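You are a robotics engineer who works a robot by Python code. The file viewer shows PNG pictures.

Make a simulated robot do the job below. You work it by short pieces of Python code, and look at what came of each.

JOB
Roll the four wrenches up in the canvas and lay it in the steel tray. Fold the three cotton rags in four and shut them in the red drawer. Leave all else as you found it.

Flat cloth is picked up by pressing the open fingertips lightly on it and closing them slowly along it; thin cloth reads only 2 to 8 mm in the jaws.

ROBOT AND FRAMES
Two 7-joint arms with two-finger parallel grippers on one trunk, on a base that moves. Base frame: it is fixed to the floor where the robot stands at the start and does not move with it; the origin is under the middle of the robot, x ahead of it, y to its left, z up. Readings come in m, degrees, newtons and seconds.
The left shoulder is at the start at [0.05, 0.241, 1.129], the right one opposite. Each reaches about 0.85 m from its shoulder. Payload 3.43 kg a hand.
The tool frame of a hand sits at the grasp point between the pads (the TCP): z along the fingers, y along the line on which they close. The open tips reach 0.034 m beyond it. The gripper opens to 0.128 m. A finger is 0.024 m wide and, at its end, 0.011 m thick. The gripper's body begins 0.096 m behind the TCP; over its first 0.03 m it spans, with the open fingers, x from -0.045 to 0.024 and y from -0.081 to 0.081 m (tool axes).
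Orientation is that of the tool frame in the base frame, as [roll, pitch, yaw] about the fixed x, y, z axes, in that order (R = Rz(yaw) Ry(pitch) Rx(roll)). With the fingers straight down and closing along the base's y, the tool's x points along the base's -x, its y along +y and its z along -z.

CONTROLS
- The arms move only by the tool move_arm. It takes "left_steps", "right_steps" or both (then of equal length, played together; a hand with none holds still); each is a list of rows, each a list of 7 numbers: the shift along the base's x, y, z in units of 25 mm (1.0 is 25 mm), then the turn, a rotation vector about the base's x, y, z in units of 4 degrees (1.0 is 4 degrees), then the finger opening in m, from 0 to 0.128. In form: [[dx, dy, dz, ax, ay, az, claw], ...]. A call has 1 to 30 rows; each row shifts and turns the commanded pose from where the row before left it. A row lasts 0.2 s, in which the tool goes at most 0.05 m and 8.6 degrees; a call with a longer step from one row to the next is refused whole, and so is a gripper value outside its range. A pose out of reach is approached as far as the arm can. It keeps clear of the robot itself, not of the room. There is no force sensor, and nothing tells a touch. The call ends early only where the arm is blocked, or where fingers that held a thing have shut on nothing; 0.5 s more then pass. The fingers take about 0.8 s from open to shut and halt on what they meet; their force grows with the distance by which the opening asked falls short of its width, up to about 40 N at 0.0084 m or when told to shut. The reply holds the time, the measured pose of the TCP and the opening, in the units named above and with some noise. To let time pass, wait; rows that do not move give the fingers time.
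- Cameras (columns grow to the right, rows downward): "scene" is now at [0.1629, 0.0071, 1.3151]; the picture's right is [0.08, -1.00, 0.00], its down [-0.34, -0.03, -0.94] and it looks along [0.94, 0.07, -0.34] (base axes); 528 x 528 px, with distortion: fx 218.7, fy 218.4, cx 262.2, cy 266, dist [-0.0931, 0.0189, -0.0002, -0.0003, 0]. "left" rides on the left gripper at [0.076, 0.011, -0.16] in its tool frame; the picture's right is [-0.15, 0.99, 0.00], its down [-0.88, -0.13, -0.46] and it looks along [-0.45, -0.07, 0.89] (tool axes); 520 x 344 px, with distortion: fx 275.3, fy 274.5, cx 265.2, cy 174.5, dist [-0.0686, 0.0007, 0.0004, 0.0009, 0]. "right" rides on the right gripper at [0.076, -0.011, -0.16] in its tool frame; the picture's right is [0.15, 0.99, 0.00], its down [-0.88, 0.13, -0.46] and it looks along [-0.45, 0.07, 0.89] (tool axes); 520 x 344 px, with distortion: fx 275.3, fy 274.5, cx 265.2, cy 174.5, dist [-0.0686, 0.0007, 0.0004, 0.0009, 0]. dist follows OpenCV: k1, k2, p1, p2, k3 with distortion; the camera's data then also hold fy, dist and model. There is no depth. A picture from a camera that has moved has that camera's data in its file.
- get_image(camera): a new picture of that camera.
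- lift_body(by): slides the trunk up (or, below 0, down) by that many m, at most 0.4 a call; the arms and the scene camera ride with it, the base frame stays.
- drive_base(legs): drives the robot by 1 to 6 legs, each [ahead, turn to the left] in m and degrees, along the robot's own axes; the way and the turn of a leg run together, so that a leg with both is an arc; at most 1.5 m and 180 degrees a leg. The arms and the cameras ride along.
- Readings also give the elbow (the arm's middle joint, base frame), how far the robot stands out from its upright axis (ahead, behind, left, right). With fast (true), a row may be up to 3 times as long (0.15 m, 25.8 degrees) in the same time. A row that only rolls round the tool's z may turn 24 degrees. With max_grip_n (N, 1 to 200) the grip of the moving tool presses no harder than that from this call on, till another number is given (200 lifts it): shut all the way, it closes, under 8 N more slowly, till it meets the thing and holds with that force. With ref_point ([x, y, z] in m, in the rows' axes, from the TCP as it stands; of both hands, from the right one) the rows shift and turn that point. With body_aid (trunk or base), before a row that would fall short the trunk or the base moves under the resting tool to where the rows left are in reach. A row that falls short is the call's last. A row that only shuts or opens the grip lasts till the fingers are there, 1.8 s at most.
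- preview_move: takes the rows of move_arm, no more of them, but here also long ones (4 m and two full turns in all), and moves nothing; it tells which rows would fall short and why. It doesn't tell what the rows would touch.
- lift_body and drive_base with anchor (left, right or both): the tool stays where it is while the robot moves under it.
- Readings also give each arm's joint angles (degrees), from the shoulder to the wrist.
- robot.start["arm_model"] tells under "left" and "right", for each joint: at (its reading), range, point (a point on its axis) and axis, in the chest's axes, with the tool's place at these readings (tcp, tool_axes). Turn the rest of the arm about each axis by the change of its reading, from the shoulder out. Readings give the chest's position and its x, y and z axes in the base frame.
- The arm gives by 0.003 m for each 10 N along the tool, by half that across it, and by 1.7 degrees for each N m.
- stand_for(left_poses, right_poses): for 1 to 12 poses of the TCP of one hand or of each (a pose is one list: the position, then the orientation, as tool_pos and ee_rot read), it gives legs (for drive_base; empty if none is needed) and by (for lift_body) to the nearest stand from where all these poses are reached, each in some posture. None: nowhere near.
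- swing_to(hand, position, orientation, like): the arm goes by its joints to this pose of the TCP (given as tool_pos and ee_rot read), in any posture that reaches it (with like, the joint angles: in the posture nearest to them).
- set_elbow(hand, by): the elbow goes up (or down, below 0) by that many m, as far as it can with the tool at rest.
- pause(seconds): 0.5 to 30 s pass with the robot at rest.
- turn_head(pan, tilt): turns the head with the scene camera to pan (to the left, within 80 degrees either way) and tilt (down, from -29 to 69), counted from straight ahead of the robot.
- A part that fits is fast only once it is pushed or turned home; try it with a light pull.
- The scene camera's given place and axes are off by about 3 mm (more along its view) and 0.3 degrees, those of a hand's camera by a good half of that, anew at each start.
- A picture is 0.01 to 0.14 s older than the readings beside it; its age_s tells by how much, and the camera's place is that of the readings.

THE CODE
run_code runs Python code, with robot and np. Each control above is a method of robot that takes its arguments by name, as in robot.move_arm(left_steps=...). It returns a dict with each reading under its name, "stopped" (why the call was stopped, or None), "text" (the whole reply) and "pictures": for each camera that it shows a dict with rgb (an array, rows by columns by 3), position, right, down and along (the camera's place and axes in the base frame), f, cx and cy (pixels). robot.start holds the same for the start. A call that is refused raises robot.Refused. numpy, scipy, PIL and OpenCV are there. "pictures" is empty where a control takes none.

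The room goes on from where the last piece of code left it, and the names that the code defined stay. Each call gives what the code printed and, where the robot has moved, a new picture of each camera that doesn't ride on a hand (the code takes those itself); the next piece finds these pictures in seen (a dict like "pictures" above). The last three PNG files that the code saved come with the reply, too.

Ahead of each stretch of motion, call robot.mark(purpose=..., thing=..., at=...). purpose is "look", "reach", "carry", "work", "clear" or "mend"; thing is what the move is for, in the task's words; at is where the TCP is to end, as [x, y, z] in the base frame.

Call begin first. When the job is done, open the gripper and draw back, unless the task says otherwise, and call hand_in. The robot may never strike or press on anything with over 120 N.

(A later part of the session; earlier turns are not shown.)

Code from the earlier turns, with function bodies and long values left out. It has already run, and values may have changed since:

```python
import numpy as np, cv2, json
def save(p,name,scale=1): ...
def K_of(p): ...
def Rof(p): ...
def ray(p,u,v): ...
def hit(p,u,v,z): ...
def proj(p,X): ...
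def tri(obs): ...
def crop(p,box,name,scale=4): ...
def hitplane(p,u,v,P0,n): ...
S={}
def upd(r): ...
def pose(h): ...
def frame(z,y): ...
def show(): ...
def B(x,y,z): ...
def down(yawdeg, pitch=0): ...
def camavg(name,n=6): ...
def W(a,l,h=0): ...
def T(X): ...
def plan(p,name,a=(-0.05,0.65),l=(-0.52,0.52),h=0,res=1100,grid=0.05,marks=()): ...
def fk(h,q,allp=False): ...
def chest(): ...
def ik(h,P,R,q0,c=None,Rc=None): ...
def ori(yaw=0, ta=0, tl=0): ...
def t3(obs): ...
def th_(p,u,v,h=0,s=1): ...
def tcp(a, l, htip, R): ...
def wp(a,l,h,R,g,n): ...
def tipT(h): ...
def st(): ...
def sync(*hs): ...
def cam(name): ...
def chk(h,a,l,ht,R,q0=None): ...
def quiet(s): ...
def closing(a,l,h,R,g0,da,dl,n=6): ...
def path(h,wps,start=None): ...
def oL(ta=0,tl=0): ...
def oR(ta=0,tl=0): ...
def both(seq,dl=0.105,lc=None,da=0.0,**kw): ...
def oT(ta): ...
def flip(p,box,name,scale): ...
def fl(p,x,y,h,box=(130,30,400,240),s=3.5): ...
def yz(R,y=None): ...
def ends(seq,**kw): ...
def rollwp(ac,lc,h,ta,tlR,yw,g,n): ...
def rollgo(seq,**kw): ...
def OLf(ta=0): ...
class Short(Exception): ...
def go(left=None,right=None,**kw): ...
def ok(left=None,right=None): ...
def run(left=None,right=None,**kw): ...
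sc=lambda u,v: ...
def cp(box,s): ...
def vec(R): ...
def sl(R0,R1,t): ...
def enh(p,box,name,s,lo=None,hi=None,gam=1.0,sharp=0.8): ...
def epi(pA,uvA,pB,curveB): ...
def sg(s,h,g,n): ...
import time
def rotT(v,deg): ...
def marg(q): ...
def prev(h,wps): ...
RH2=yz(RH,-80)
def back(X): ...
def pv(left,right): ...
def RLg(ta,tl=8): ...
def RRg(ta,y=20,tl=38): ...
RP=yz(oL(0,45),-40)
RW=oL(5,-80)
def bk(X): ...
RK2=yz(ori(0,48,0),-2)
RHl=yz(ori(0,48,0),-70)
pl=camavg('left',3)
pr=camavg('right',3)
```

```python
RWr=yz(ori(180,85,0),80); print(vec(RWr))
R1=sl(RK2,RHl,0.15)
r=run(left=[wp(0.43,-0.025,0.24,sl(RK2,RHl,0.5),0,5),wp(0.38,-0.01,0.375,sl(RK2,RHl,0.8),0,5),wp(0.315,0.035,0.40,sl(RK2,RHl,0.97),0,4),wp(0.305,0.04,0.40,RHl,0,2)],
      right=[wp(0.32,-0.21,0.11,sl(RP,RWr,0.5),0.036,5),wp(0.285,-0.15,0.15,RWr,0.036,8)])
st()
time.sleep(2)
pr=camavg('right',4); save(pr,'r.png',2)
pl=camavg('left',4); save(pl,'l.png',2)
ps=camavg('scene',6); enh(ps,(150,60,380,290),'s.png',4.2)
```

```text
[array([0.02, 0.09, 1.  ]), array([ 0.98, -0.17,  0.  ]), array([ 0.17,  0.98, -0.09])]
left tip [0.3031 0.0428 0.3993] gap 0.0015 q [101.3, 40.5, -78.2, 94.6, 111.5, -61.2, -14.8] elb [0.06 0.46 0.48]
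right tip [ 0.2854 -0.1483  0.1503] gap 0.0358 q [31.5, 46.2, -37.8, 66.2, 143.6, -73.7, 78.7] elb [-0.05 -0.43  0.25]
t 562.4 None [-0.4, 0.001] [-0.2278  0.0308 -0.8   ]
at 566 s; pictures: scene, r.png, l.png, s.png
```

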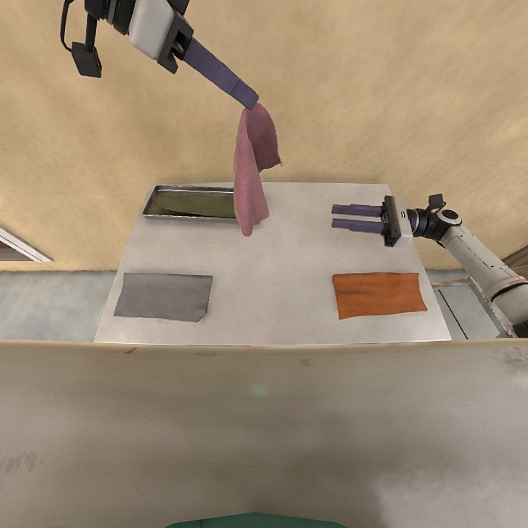

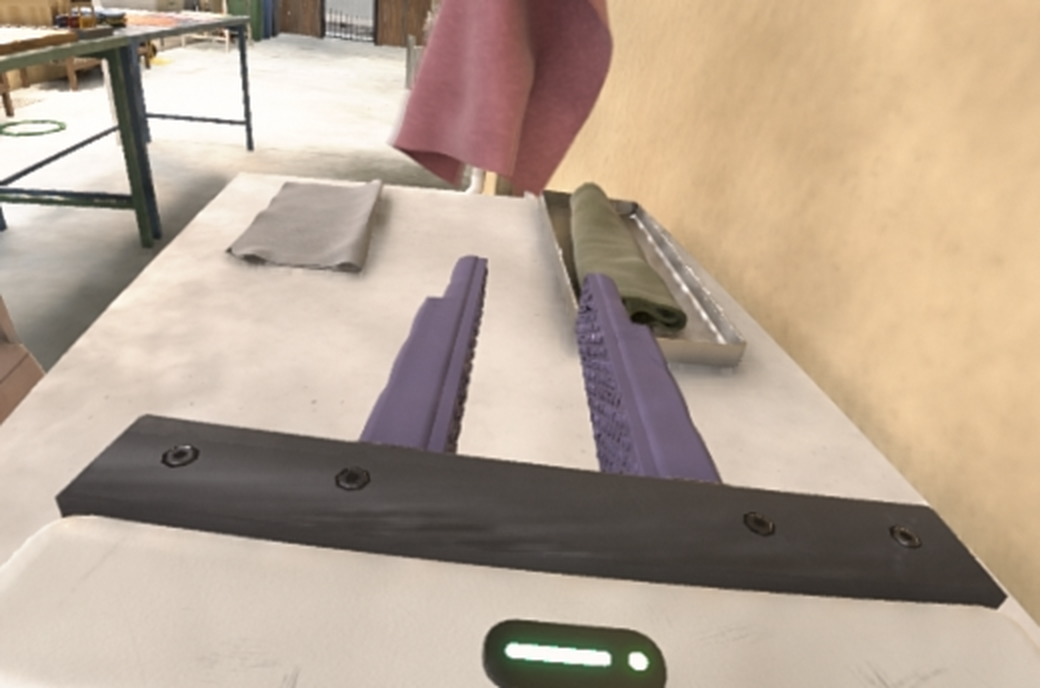

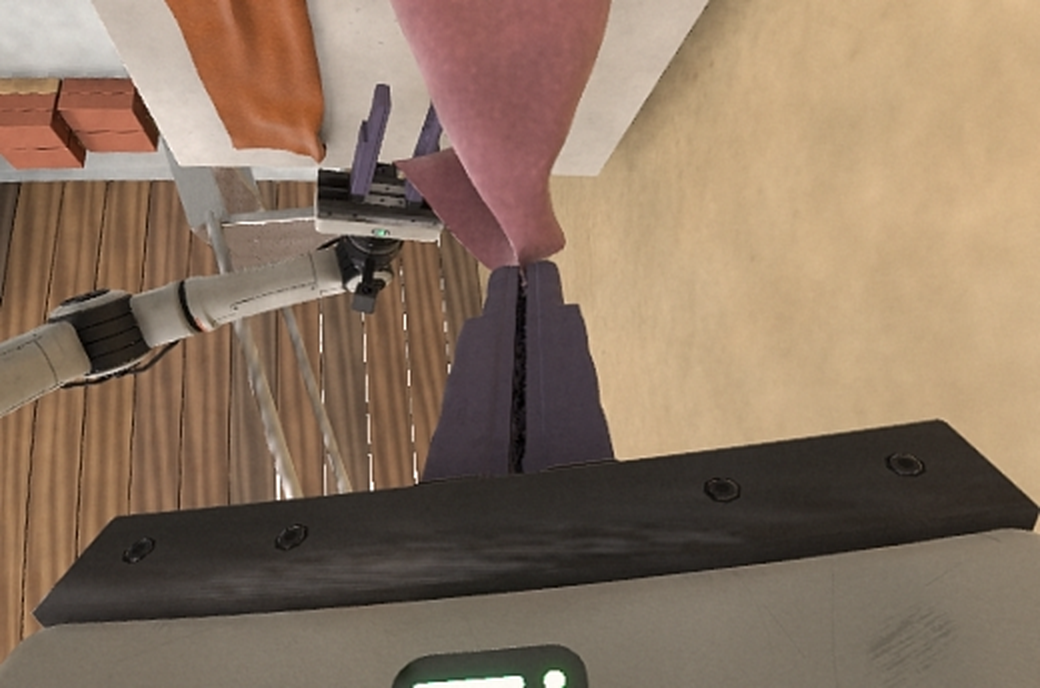

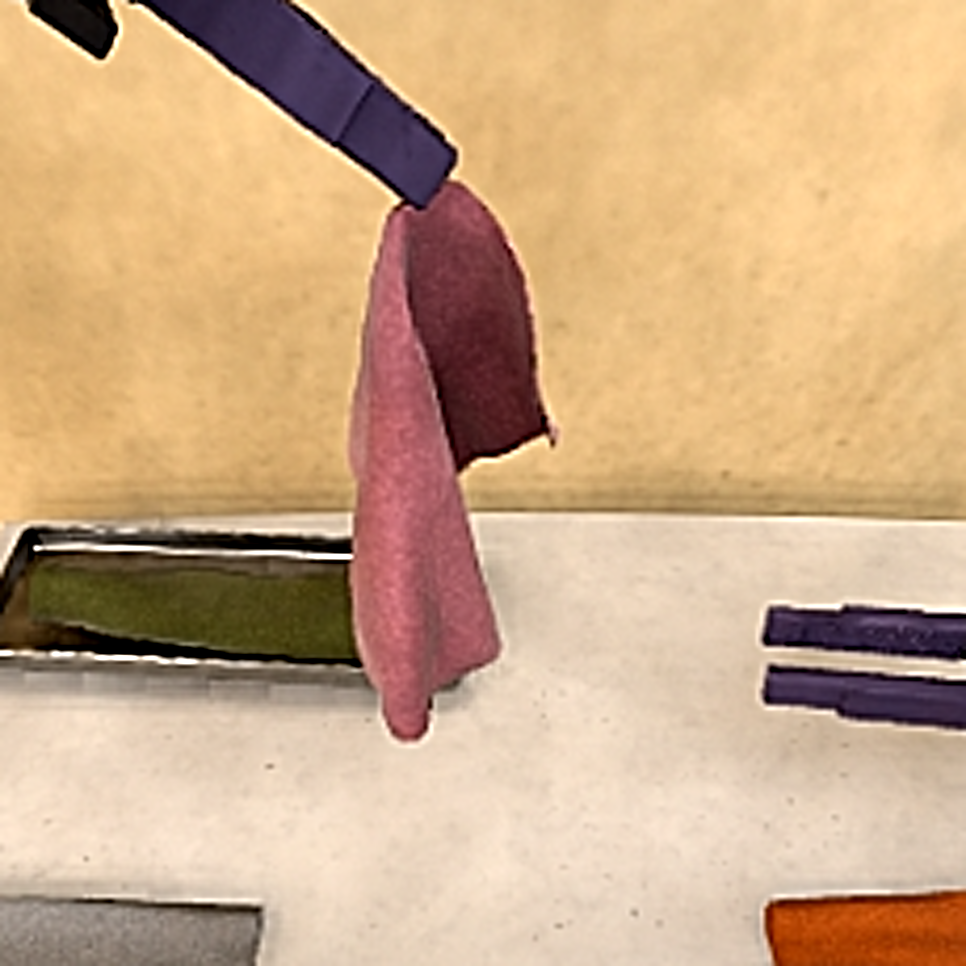

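```python
pl=camavg('left',8); ps=camavg('scene',12)
enh(pl,(180,50,300,150),'l.png',8); enh(ps,(230,90,300,190),'s.png',10)
cs=cp((150,60),4.2)
print('Ca',t3([(ps,*cs(553,443)),(pl,395/2,162/2)]))
eL=[(x/2,y/2) for x,y in ((395,162),(415,190),(440,222),(470,252),(490,268))]
for uv in ((541,400),(535,340),(522,270),(490,205)): print('edge',uv,epi(ps,cs(*uv),pl,eL))
bL_=[(x/2,y/2) for x,y in ((395,162),(425,156),(453,149))]
for uv in ((540,436),(520,446),(490,456),(460,470)): print('bot',uv,epi(ps,cs(*uv),pl,bL_))
```

```text
Ca (array([ 0.2577, -0.0046,  0.3121]), array([0.0001, 0.0001]))
edge (541, 400) (array([0.2645, 0.0012, 0.3284]), 5.312548728312428e-05)
edge (535, 340) (array([0.2754, 0.0045, 0.3485]), 0.00017407000611413515)
edge (522, 270) (array([0.2902, 0.0102, 0.3699]), 4.4457374632028116e-05)
edge (490, 205) (array([0.2937, 0.0251, 0.3873]), 0.005704109112888226)
bot (540, 436) (array([0.2574, 0.0012, 0.3159]), 1.5144192616761551e-05)
bot (520, 446) (array([0.2553, 0.008 , 0.3165]), 0.0038528734933038072)
bot (490, 456) (array([0.2523, 0.0186, 0.3188]), 0.00868563455277226)
bot (460, 470) (array([0.2488, 0.0289, 0.3205]), 0.014160148811811877)
at 566 s; pictures: l.png, s.png
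```

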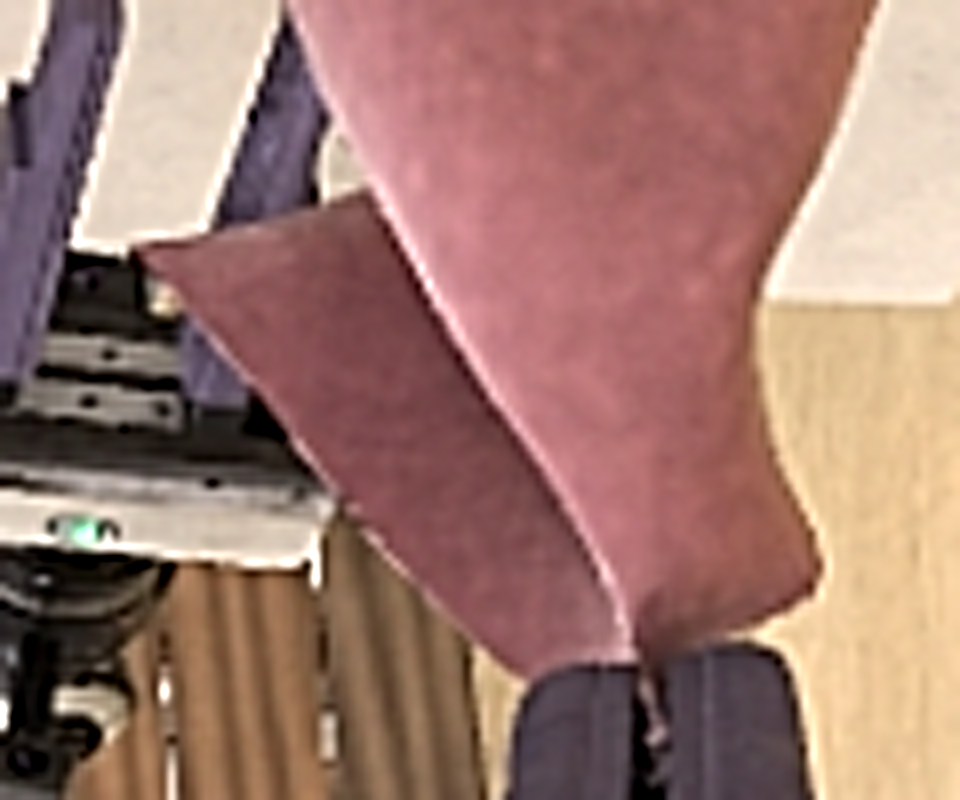

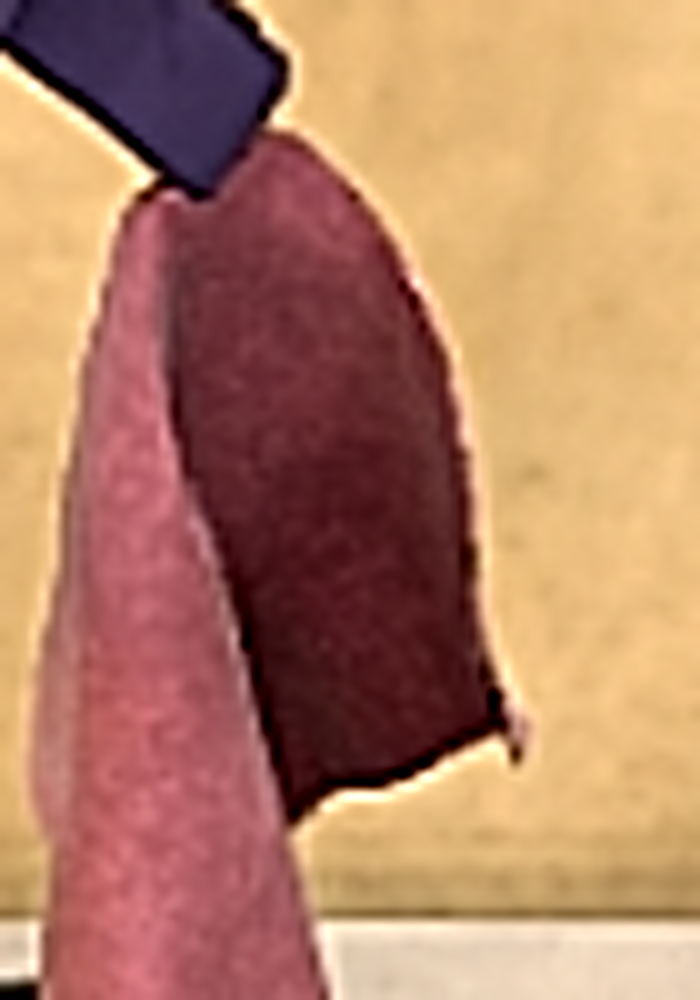

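```python
tl0=tipT('left'); Ca=np.array([0.2577,-0.0046,0.3121])
RHl2=yz(RHl,32); P=np.array([0.31,0.04,0.345]); Cp=P+rotT(Ca-tl0,32); print(Cp)
RQ=yz(ori(180,80,0),52); f_=vec(RQ)[2]
Q=Cp-0.05*f_+[0,0,0.008]; print(Q)
robot.mark(purpose='reach',thing='corner of the pink cotton rag',at=list(map(float,tcp(*Cp,RQ))))
r=run(left=[wp(*(P+[-0.001,0,0.008]),yz(RHl,28),0,6),wp(*P,RHl2,0,2)],right=[wp(Q[0],Q[1]-0.02,Q[2]-0.02,sl(RWr,RQ,0.8),0.036,5),wp(*Q,RQ,0.036,3)])
st()
time.sleep(2)
pr=camavg('right',6); save(pr,'r.png',2)
pl=camavg('left',4); save(pl,'l.png',2)
ps=camavg('scene',8); enh(ps,(215,100,335,250),'s.png',6.5)
```

```text
[ 0.29661068 -0.02426374  0.25775931]
[ 0.26611068 -0.06326374  0.27425931]
left tip [0.3077 0.0417 0.3449] gap 0.0015 q [107.3, 39.1, -91.3, 115.2, 72.4, -56.8, 47.7] elb [0.06 0.45 0.5 ]
right tip [ 0.2662 -0.062   0.2752] gap 0.0358 q [74.2, 72.7, -95.5, 126.5, 121.5, 5.2, 132.7] elb [-0.08 -0.5   0.4 ]
t 568.3 None [-0.4, 0.001] [-0.2279  0.0308 -0.8   ]
at 569 s; pictures: scene, r.png, l.png, s.png
```

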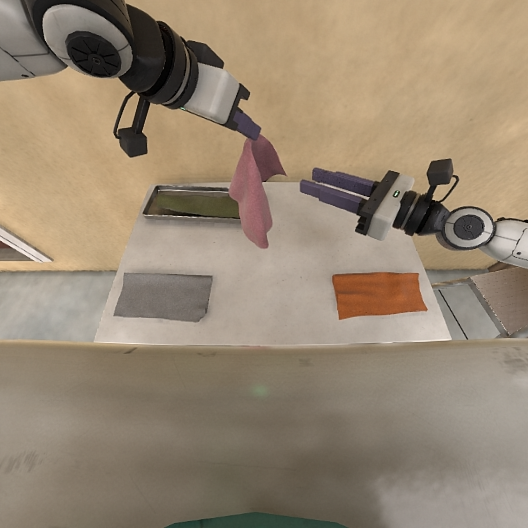

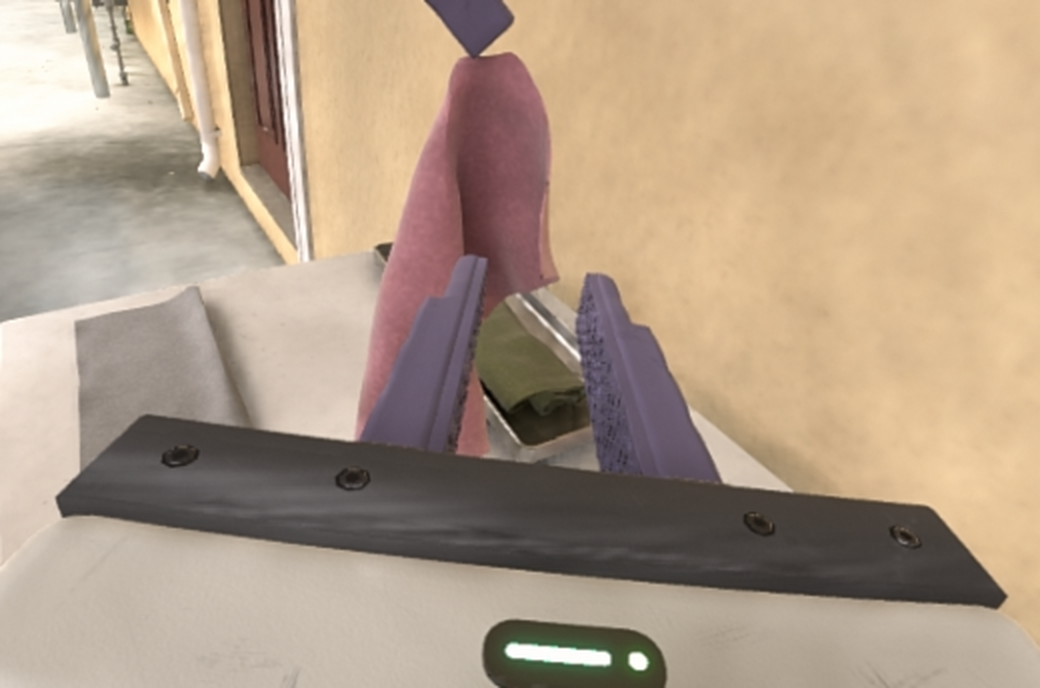

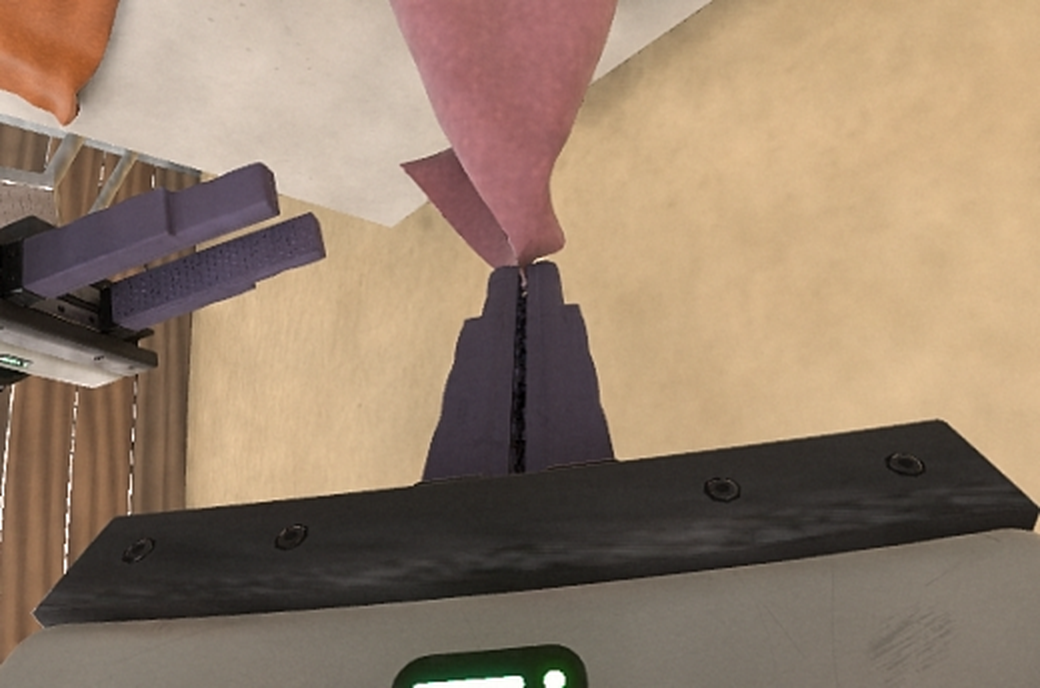

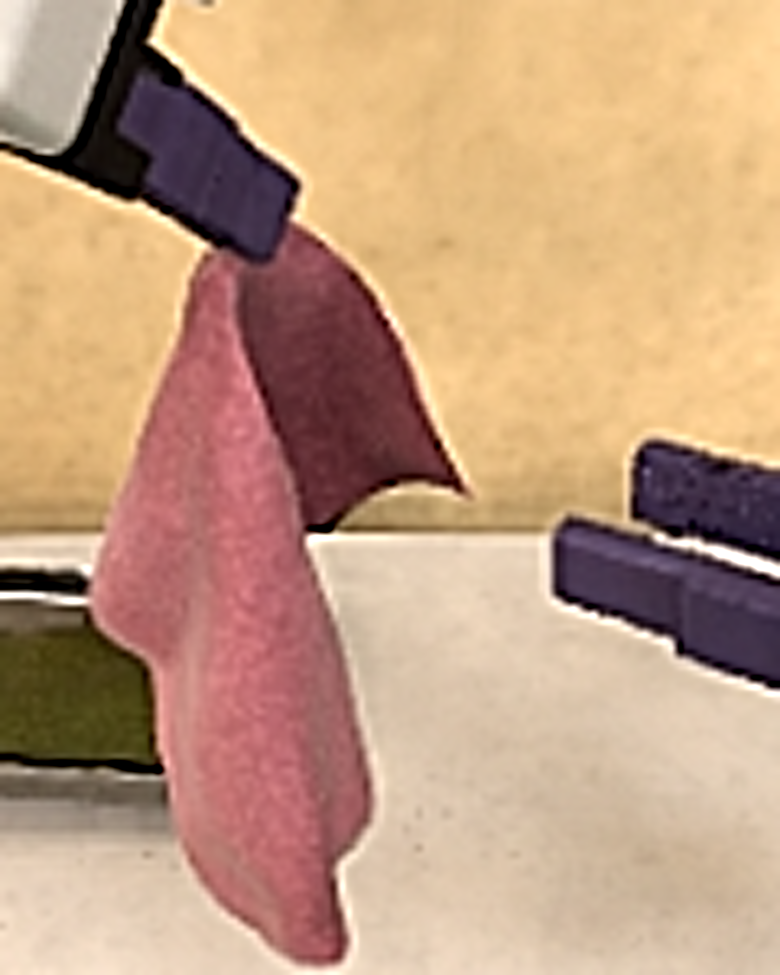

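```python
cS=cp((215,100),6.5)
X,e=t3([(ps,*cS(470,497)),(pl,401/2,165/2)]); print(X,e,np.array(proj(pr,W(*X)))*2)
eL=[(x/2,y/2) for x,y in ((401,165),(425,192),(450,222),(490,265))]
for uv in ((445,450),(420,390),(385,315)): Y,e=epi(ps,cS(*uv),pl,eL); print('edge',Y,round(e,4),(np.array(proj(pr,W(*Y)))*2).round())
bR_=[(x/2,y/2) for x,y in ((540,287),(558,279),(540,288),(510,294),(490,312))]
for uv in ((440,485),(410,480),(370,492),(330,525)): print('bot',epi(ps,cS(*uv),pr,bR_))
enh(pr,(235,70,315,170),'r.png',9)
```

```text
[ 0.2966 -0.0221  0.2583] [0.0005 0.0005] [[525.78991445 269.48460576]]
edge [ 0.3009 -0.0132  0.2735] 0.0 [[527. 230.]]
edge [ 0.3067 -0.0043  0.2909] 0.0002 [[531. 186.]]
edge [0.3141 0.0072 0.3116] 0.0 [[536. 133.]]
bot (array([ 0.3248, -0.0152,  0.2425]), 5.283460925549801e-05)
bot (array([ 0.3352, -0.0056,  0.2357]), 0.0006985276311423687)
bot (array([0.3453, 0.0079, 0.2238]), 3.617130007390236e-05)
bot (array([0.3437, 0.0223, 0.2102]), 0.00014381976056285144)
at 569 s; pictures: r.png
```

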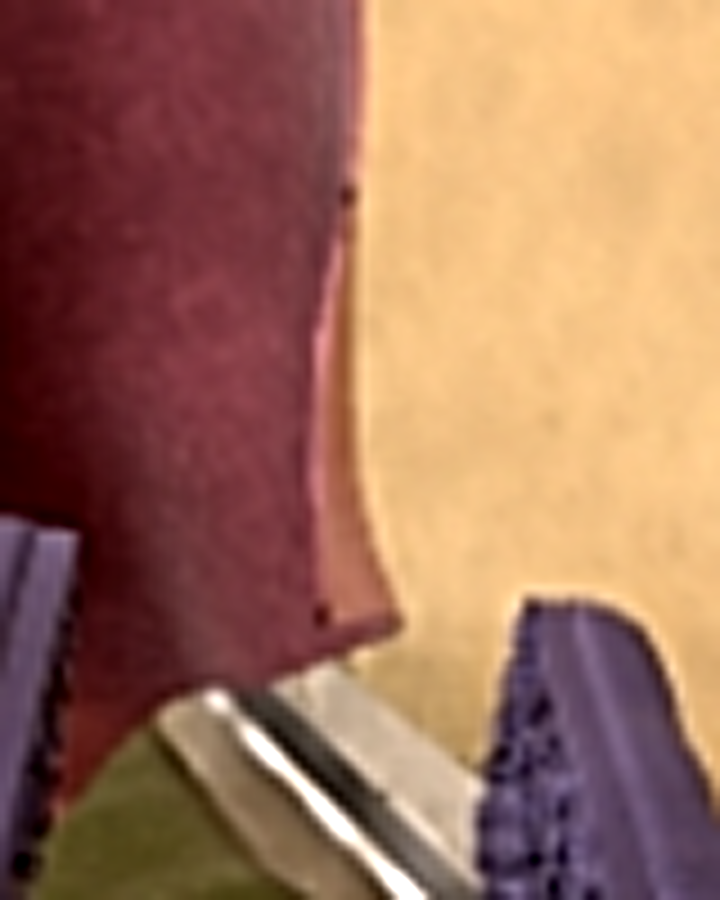

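```python
uvR=(235+322/9-.45,70+622/9-.45)
print(t3([(pr,*uvR),(ps,*cS(470,497))]),t3([(pr,*uvR),(pl,401/2,165/2)]))
X,e=t3([(pr,*uvR),(pr,uvR[0]+.01,uvR[1]),(pl,401/2,165/2),(ps,*cS(470,497))]); print(X,e)
# where the finger tips fall in this picture
Pn,Rn=pose('right')
for s in (-1,1): print(np.array(proj(pr,Pn+Rn.apply([0.01,s*0.018,0.034])))*2)
RQ2=yz(ori(180,88,0),42); f_=vec(RQ2)[2]
Tg=X+0.019*f_+[0,0,0.001]; print(Tg)
r=run(right=[wp(*(X-0.012*f_+[0,0,0.004]),RQ2,0.036,3),wp(*Tg,RQ2,0.036,3)])
st()
pr=camavg('right',4); enh(pr,(200,60,340,200),'r.png',6)
pl=camavg('left',4); enh(pl,(140,40,300,160),'l.png',6)
```

```text
(array([ 0.3055, -0.0234,  0.2525]), array([0.0002, 0.0002])) (array([ 0.3009, -0.0272,  0.2547]), array([0.0015, 0.0015]))
[ 0.302  -0.0255  0.2546] [0.0012 0.0013 0.0027 0.0026]
[[484.62017563 263.70136916]]
[[581.20873422 277.36854172]]
[ 0.31606 -0.01277  0.25503]
left tip [0.3079 0.0419 0.345 ] gap 0.0015 q [107.3, 39.2, -91.3, 115.2, 72.6, -56.8, 47.6] elb [0.06 0.45 0.5 ]
right tip [ 0.3169 -0.0113  0.2552] gap 0.0358 q [73.2, 54.4, -104.0, 119.4, 129.1, 31.7, 123.0] elb [ 0.   -0.45  0.37]
t 570.5 None [-0.4, 0.001] [-0.2278  0.0308 -0.8   ]
at 570 s; pictures: scene, r.png, l.png
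```

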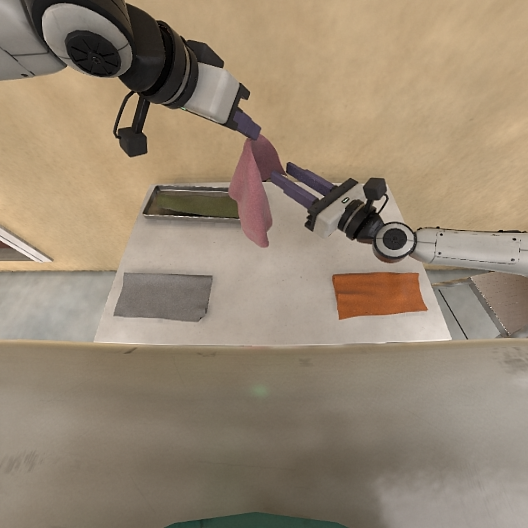

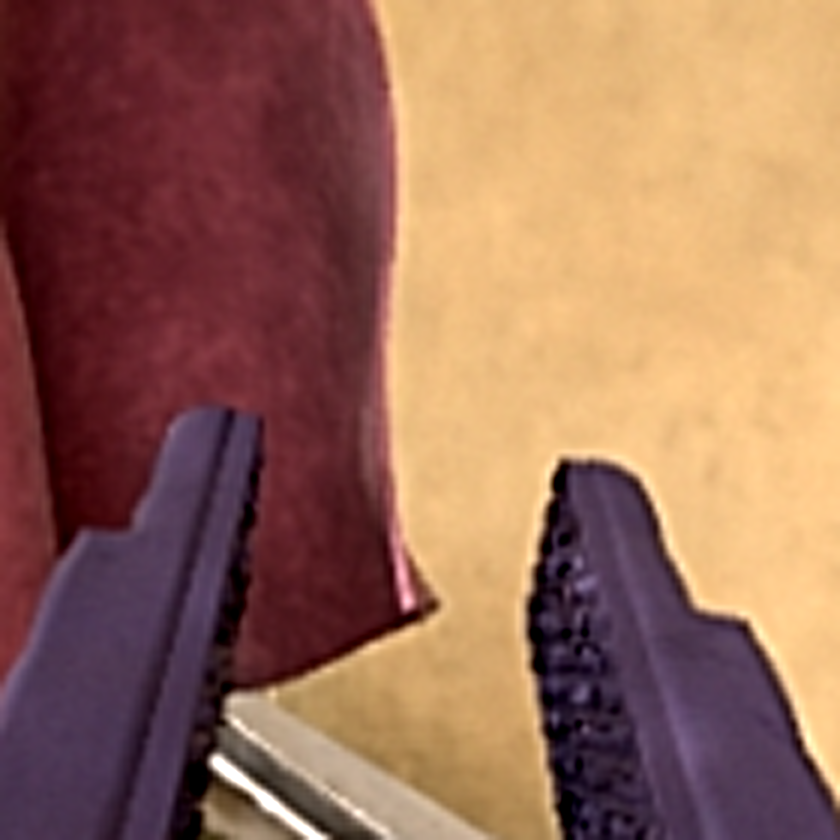

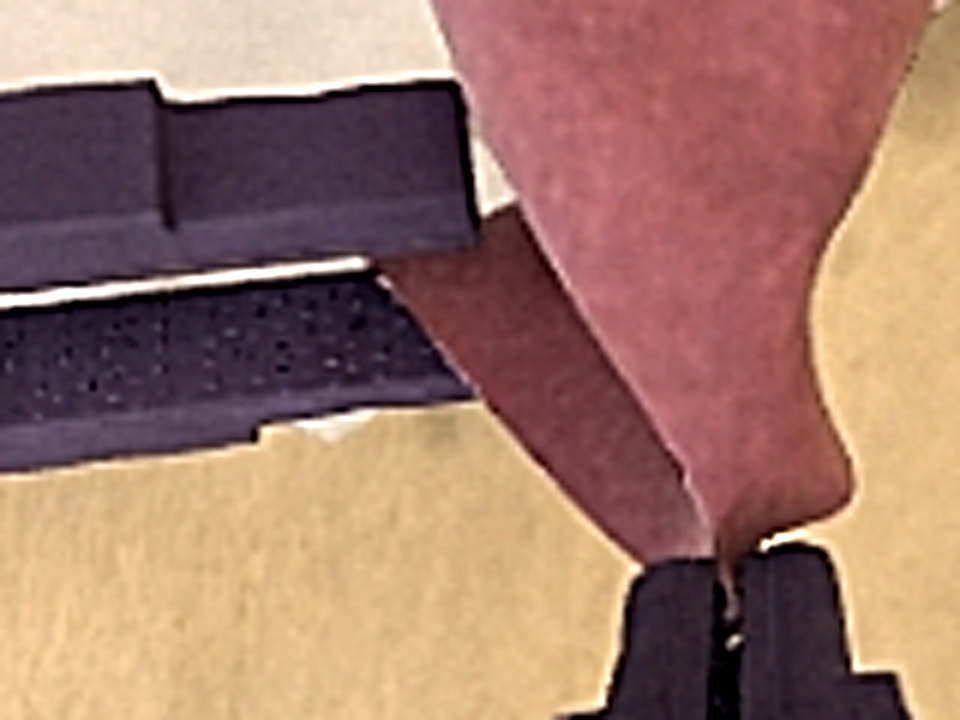

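```python
T2=Tg+0.002*f_
r=run(right=[wp(*T2,RQ2,0.0,6),wp(*(T2+[0,0,0.001]),RQ2,0.0,2)])
print(S['right_finger_gap'])
RHr=yz(oL(22,48),22); RLm=oL(10,-58); print(np.degrees((RHr*RQ2.inv()).magnitude()),np.degrees((RLm*RHl2.inv()).magnitude()))
Lw=[wp(0.305,0.04,0.335,sl(RHl2,RLm,0.5),0,6),wp(0.30,0.04,0.33,RLm,0,6),wp(0.30,0.045,0.328,RLm,0.03,4),wp(0.285,0.14,0.29,sl(RLm,RW,0.5),0.036,3),wp(0.27,0.20,0.18,RW,0.036,4)]
Rw=[wp(0.31,-0.045,0.325,sl(RQ2,RHr,0.5),0,6),wp(0.30,-0.035,0.39,RHr,0,6),wp(0.30,-0.035,0.39,RHr,0,4)]
if 0.001<S['right_finger_gap']<0.005 and ok(Lw,Rw):
    robot.mark(purpose='work',thing='pink cotton rag',at=list(map(float,tcp(0.30,-0.035,0.39,RHr))))
    r=run(left=Lw,right=Rw)
    st()
    time.sleep(3)
    pr=camavg('right',4); save(pr,'r.png',2)
    pl=camavg('left',4); save(pl,'l.png',2)
    ps=camavg('scene',8); enh(ps,(200,70,380,280),'s.png',4.6)
```

```text
0.0019
75.05886256538527 54.59511738985646
left tip [0.2677 0.2022 0.1797] gap 0.0364 q [42.6, 50.4, -49.5, 68.4, 145.4, -77.8, -103.0] elb [-0.03  0.5   0.28]
right tip [ 0.3001 -0.0338  0.3907] gap 0.0019 q [88.6, 36.8, -62.1, 73.6, 123.1, -84.3, 100.2] elb [ 0.08 -0.38  0.43]
t 578.7 None [-0.4, 0.001] [-0.2278  0.0308 -0.8   ]
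at 583 s; pictures: scene, r.png, l.png, s.png
```

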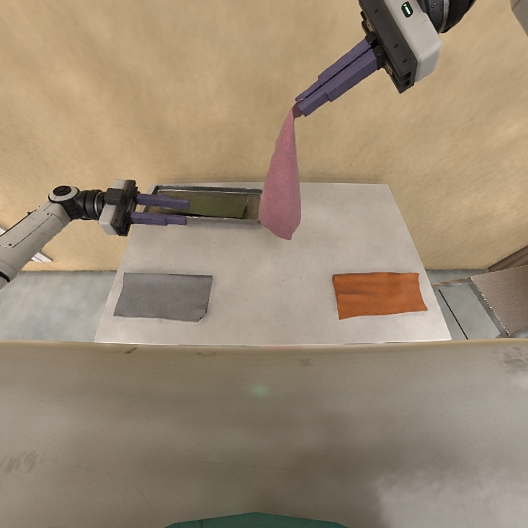

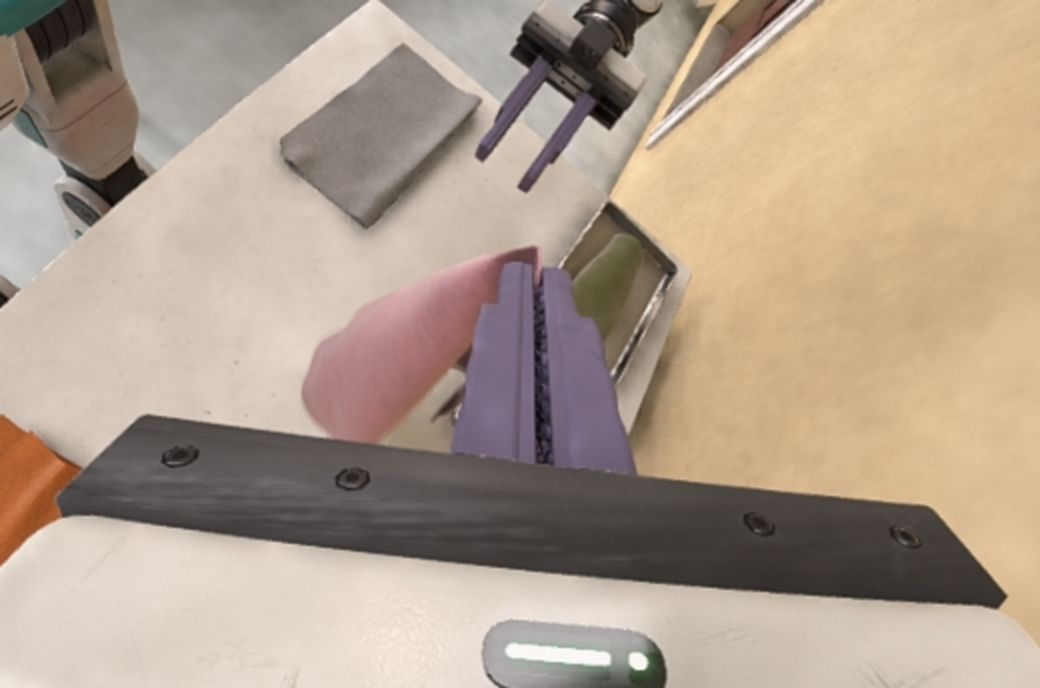

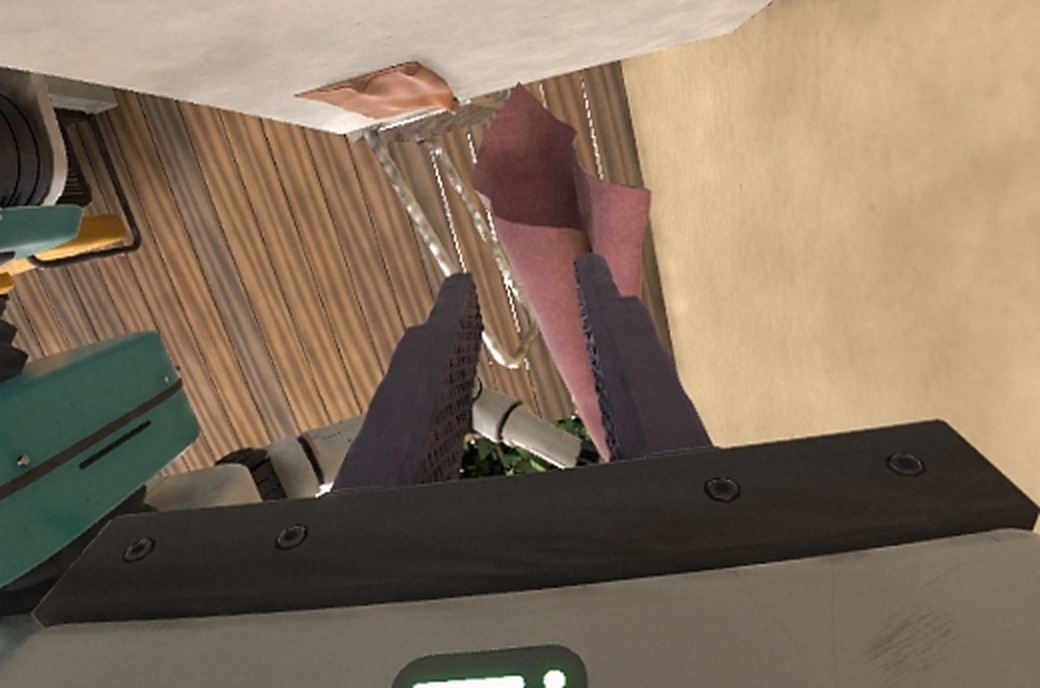

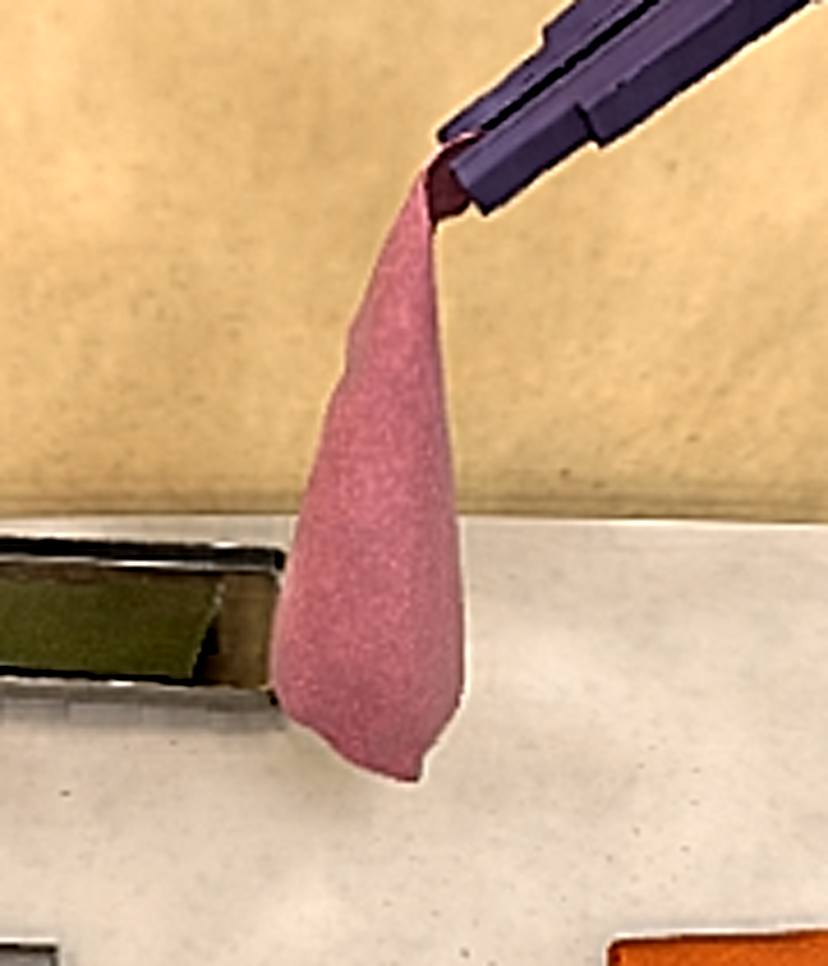

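```python
tipR=tipT('right')
d=ray(pl,583/2,228/2); o=pl['position']
for s in np.arange(0.33,0.45,0.02):
    X=T(o+s*d); print(s.round(2),X.round(3),np.linalg.norm(X-tipR).round(3),((np.array(proj(ps,W(*X)))-[200,70])*4.6).round())
for y in (45,55,65):
    for pos in ((0.25,0.0,0.385),(0.22,0.0,0.385),(0.22,0.04,0.385),(0.25,-0.035,0.385)):
        print(y,pos,prev('right',[wp(*pos,yz(RHr,y),0,10)]))
for hd in (-100,-115):
    print(hd,prev('left',[wp(0.26,0.12,0.17,yz(ori(0,85,0),hd),0.036,6),wp(0.22,0.02,0.16,yz(ori(0,85,0),hd),0.036,6)]))
```

```text
0.33 [0.298 0.077 0.173] 0.245 [[197. 621.]]
0.35 [0.299 0.057 0.175] 0.234 [[234. 617.]]
0.37 [0.3   0.038 0.177] 0.225 [[272. 613.]]
0.39 [0.301 0.018 0.179] 0.218 [[309. 609.]]
0.41 [ 0.302 -0.002  0.181] 0.212 [[347. 605.]]
0.43 [ 0.303 -0.022  0.183] 0.208 [[385. 601.]]
45 (0.25, 0.0, 0.385) right hand would fall short: row 10 (row 10: joint 6 at its end (1 is at the shoulder); short by 0.004 m and 3.0 degrees; no clear posture reaches the last pose from here; it does with the base 0.1 m ahead and 0.0 to the left; it 
45 (0.22, 0.0, 0.385) ok
45 (0.22, 0.04, 0.385) ok
45 (0.25, -0.035, 0.385) right hand would fall short: row 10 (row 10: joint 5, 6 at its end (1 is at the shoulder); short by 0.003 m and 4.0 degrees; no clear posture reaches the last pose from here; it does with the base 0.1 m ahead and 0.0 to the left; 
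55 (0.25, 0.0, 0.385) right hand would fall short: row 8, 9, 10 (row 8: joint 6 at its end (1 is at the shoulder); short by 0.005 m and 5.0 degrees; no clear posture reaches the last pose from here; it does with the base 0.1 m ahead and 0.0 to the left
55 (0.22, 0.0, 0.385) right hand would fall short: row 10 (row 10: joint 5, 6 at its end (1 is at the shoulder); short by 0.006 m and 6.0 degrees; no clear posture reaches the last pose from here; it does with the base 0.1 m ahead and 0.0 to the left; 
55 (0.22, 0.04, 0.385) right hand would fall short: row 10 (row 10: joint 5, 6 at its end (1 is at the shoulder); short by 0.01 m and 6.0 degrees; no clear posture reaches the last pose from here; it does with the base 0.1 m ahead and 0.0 to the left; i
55 (0.25, -0.035, 0.385) right hand would fall short: row 8, 9, 10 (row 8: joint 5, 6 at its end (1 is at the shoulder); short by 0.002 m and 5.0 degrees; no clear posture reaches the last pose from here; it does with the base 0.1 m ahead and 0.0 to the l
65 (0.25, 0.0, 0.385) right hand would fall short: row 7, 8, 9, 10 (row 7: joint 5, 6 at its end (1 is at the shoulder); short by 0.005 m and 6.0 degrees; no clear posture reaches the last pose from here; it does with the base 0.1 m ahead and 0.0 to th
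65 (0.22, 0.0, 0.385) right hand would fall short: row 8, 9, 10 (row 8: joint 5, 6 at its end (1 is at the shoulder); short by 0.005 m and 5.0 degrees; no clear posture reaches the last pose from here; it does with the base 0.1 m ahead and 0.0 to the l
65 (0.22, 0.04, 0.385) right hand would fall short: row 8, 9, 10 (row 8: joint 5, 6 at its end (1 is at the shoulder); short by 0.009 m and 6.0 degrees; no clear posture reaches the last pose from here; it does with the base 0.1 m ahead and 0.0 to the l
65 (0.25, -0.035, 0.385) right hand would fall short: row 7, 8, 9, 10 (row 7: joint 6 at its end (1 is at the shoulder); short by 0.003 m and 6.0 degrees; no clear posture reaches the last pose from here; it does with the base 0.1 m ahead and 0.0 to the l
-100 ok
-115 ok
at 583 s; pictures: scene
```

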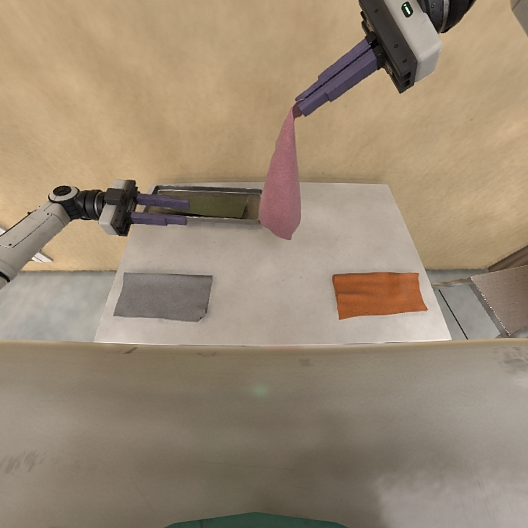

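```python
RHr2=yz(RHr,44); RLq=yz(ori(0,92,0),-110)
robot.mark(purpose='reach',thing='second corner of the pink cotton rag',at=list(map(float,tcp(0.157,0.05,0.183,RLq))))
r=run(left=[wp(0.23,0.19,0.185,sl(RW,RLq,0.6),0.036,5),wp(0.188,0.13,0.187,RLq,0.036,5)],right=[wp(0.218,0.015,0.386,yz(RHr,40),0,8),wp(0.21,0.02,0.385,RHr2,0,2)])
st()
time.sleep(3)
pr=camavg('right',4); save(pr,'r.png',2)
pl=camavg('left',6); save(pl,'l.png',2)
ps=camavg('scene',8); enh(ps,(150,120,320,310),'s.png',5)
```

```text
left tip [0.1858 0.1312 0.1873] gap 0.0364 q [40.0, 38.2, -48.0, 65.4, 145.2, -93.8, -100.6] elb [-0.01  0.45  0.24]
right tip [0.2106 0.0209 0.3852] gap 0.0019 q [91.5, 12.9, -62.2, 50.0, 128.6, -113.8, 71.6] elb [ 0.12 -0.26  0.45]
t 585.4 None [-0.4, 0.001] [-0.2278  0.0307 -0.8   ]
at 586 s; pictures: scene, r.png, l.png, s.png
```

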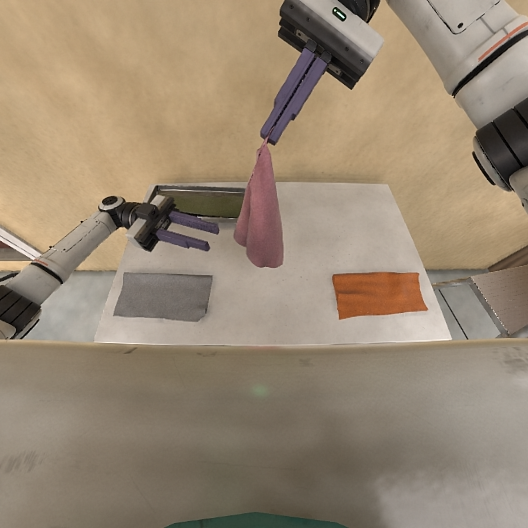

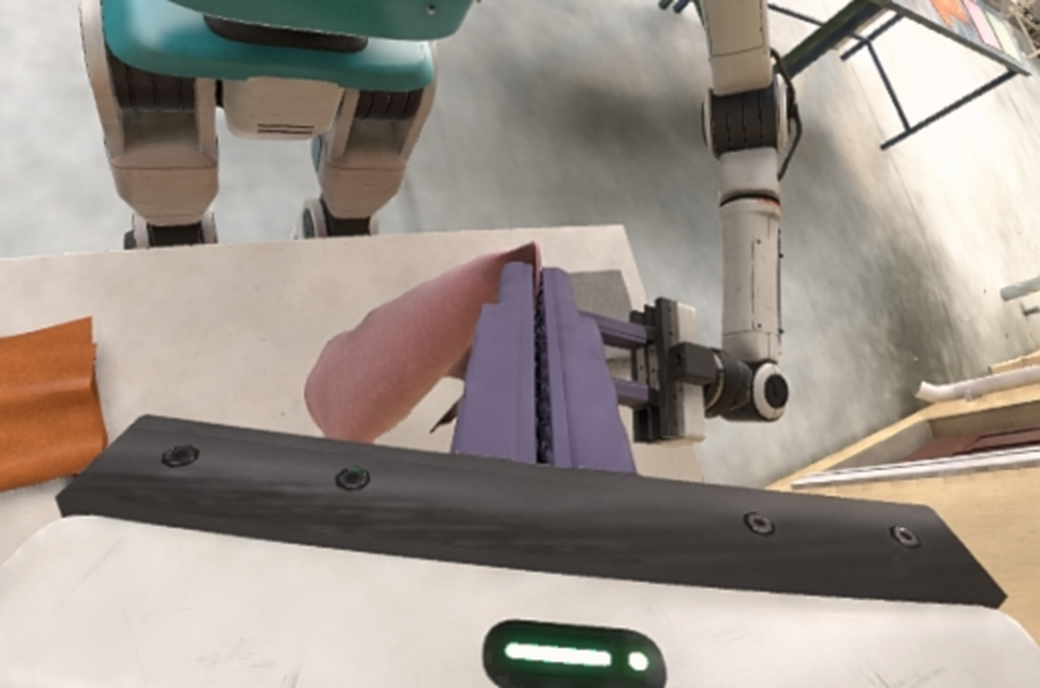

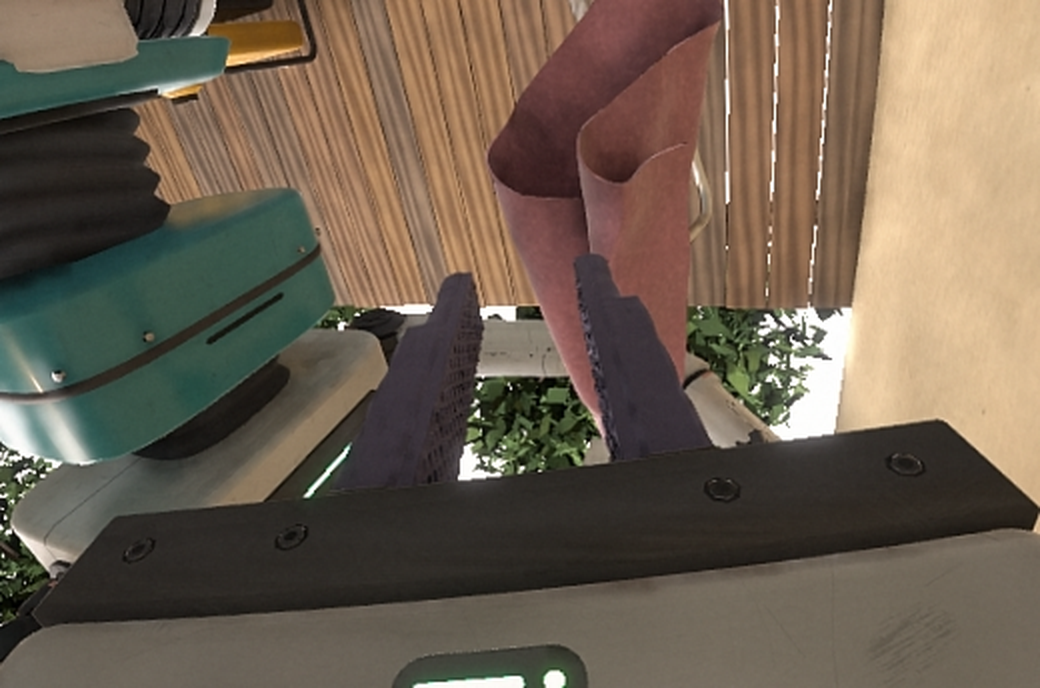

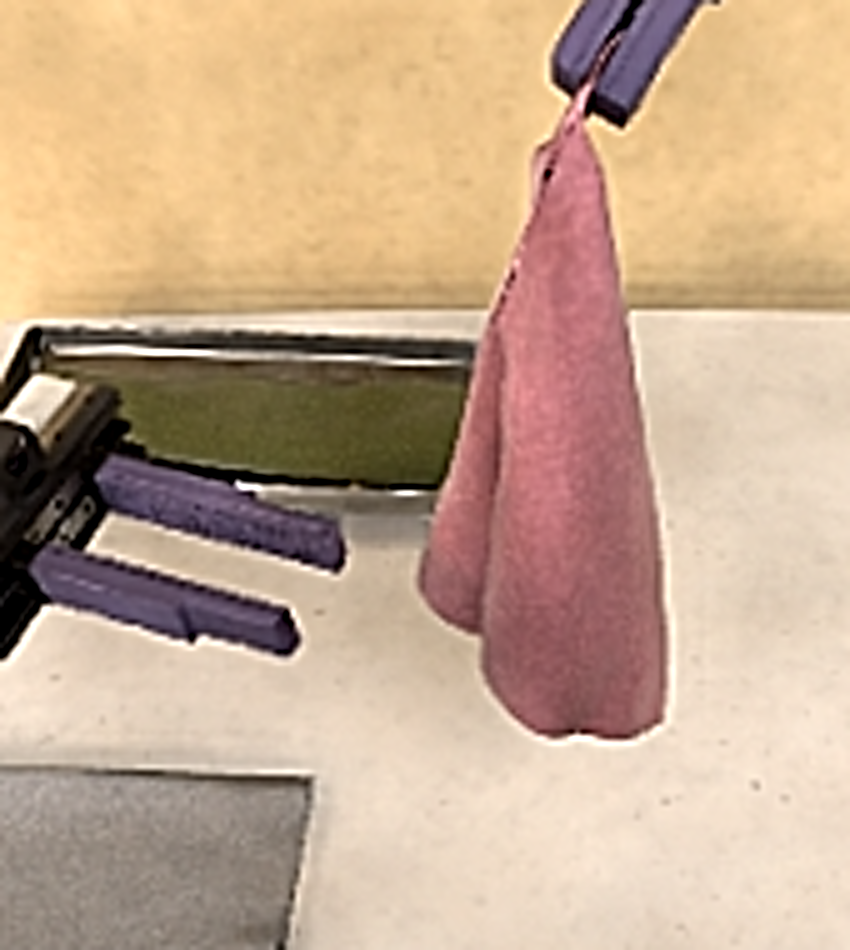

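```python
print(np.degrees((RH2*RHr2.inv()).magnitude()))
RL3=yz(ori(0,88,0),-85)
robot.mark(purpose='work',thing='pink cotton rag',at=list(map(float,tcp(0.36,-0.02,0.39,RH2))))
Lw=[wp(0.22,0.16,0.187,sl(RLq,RL3,0.4),0.036,6),wp(0.31,0.13,0.187,RL3,0.036,9)]
Rw=[wp(0.30,-0.01,0.365,sl(RHr2,RH2,0.5),0,8),wp(0.355,-0.02,0.385,sl(RHr2,RH2,0.93),0,7),wp(0.36,-0.02,0.39,RH2,0,2)]
r=run(left=Lw,right=Rw)
st()
time.sleep(3)
pr=camavg('right',4); save(pr,'r.png',2)
pl=camavg('left',6); save(pl,'l.png',2)
ps=camavg('scene',8); enh(ps,(200,80,360,240),'s.png',6)
```

```text
108.66909369473635
left tip [0.3075 0.1322 0.1879] gap 0.0364 q [39.2, 38.1, -41.7, 65.7, 141.3, -71.4, -96.2] elb [-0.01  0.45  0.24]
right tip [ 0.3607 -0.0186  0.3907] gap 0.0019 q [127.2, -8.8, -115.6, 71.1, 86.5, -95.0, 46.3] elb [ 0.06 -0.14  0.6 ]
t 590.0 None [-0.4, 0.001] [-0.2278  0.0308 -0.8   ]
at 594 s; pictures: scene, r.png, l.png, s.png
```

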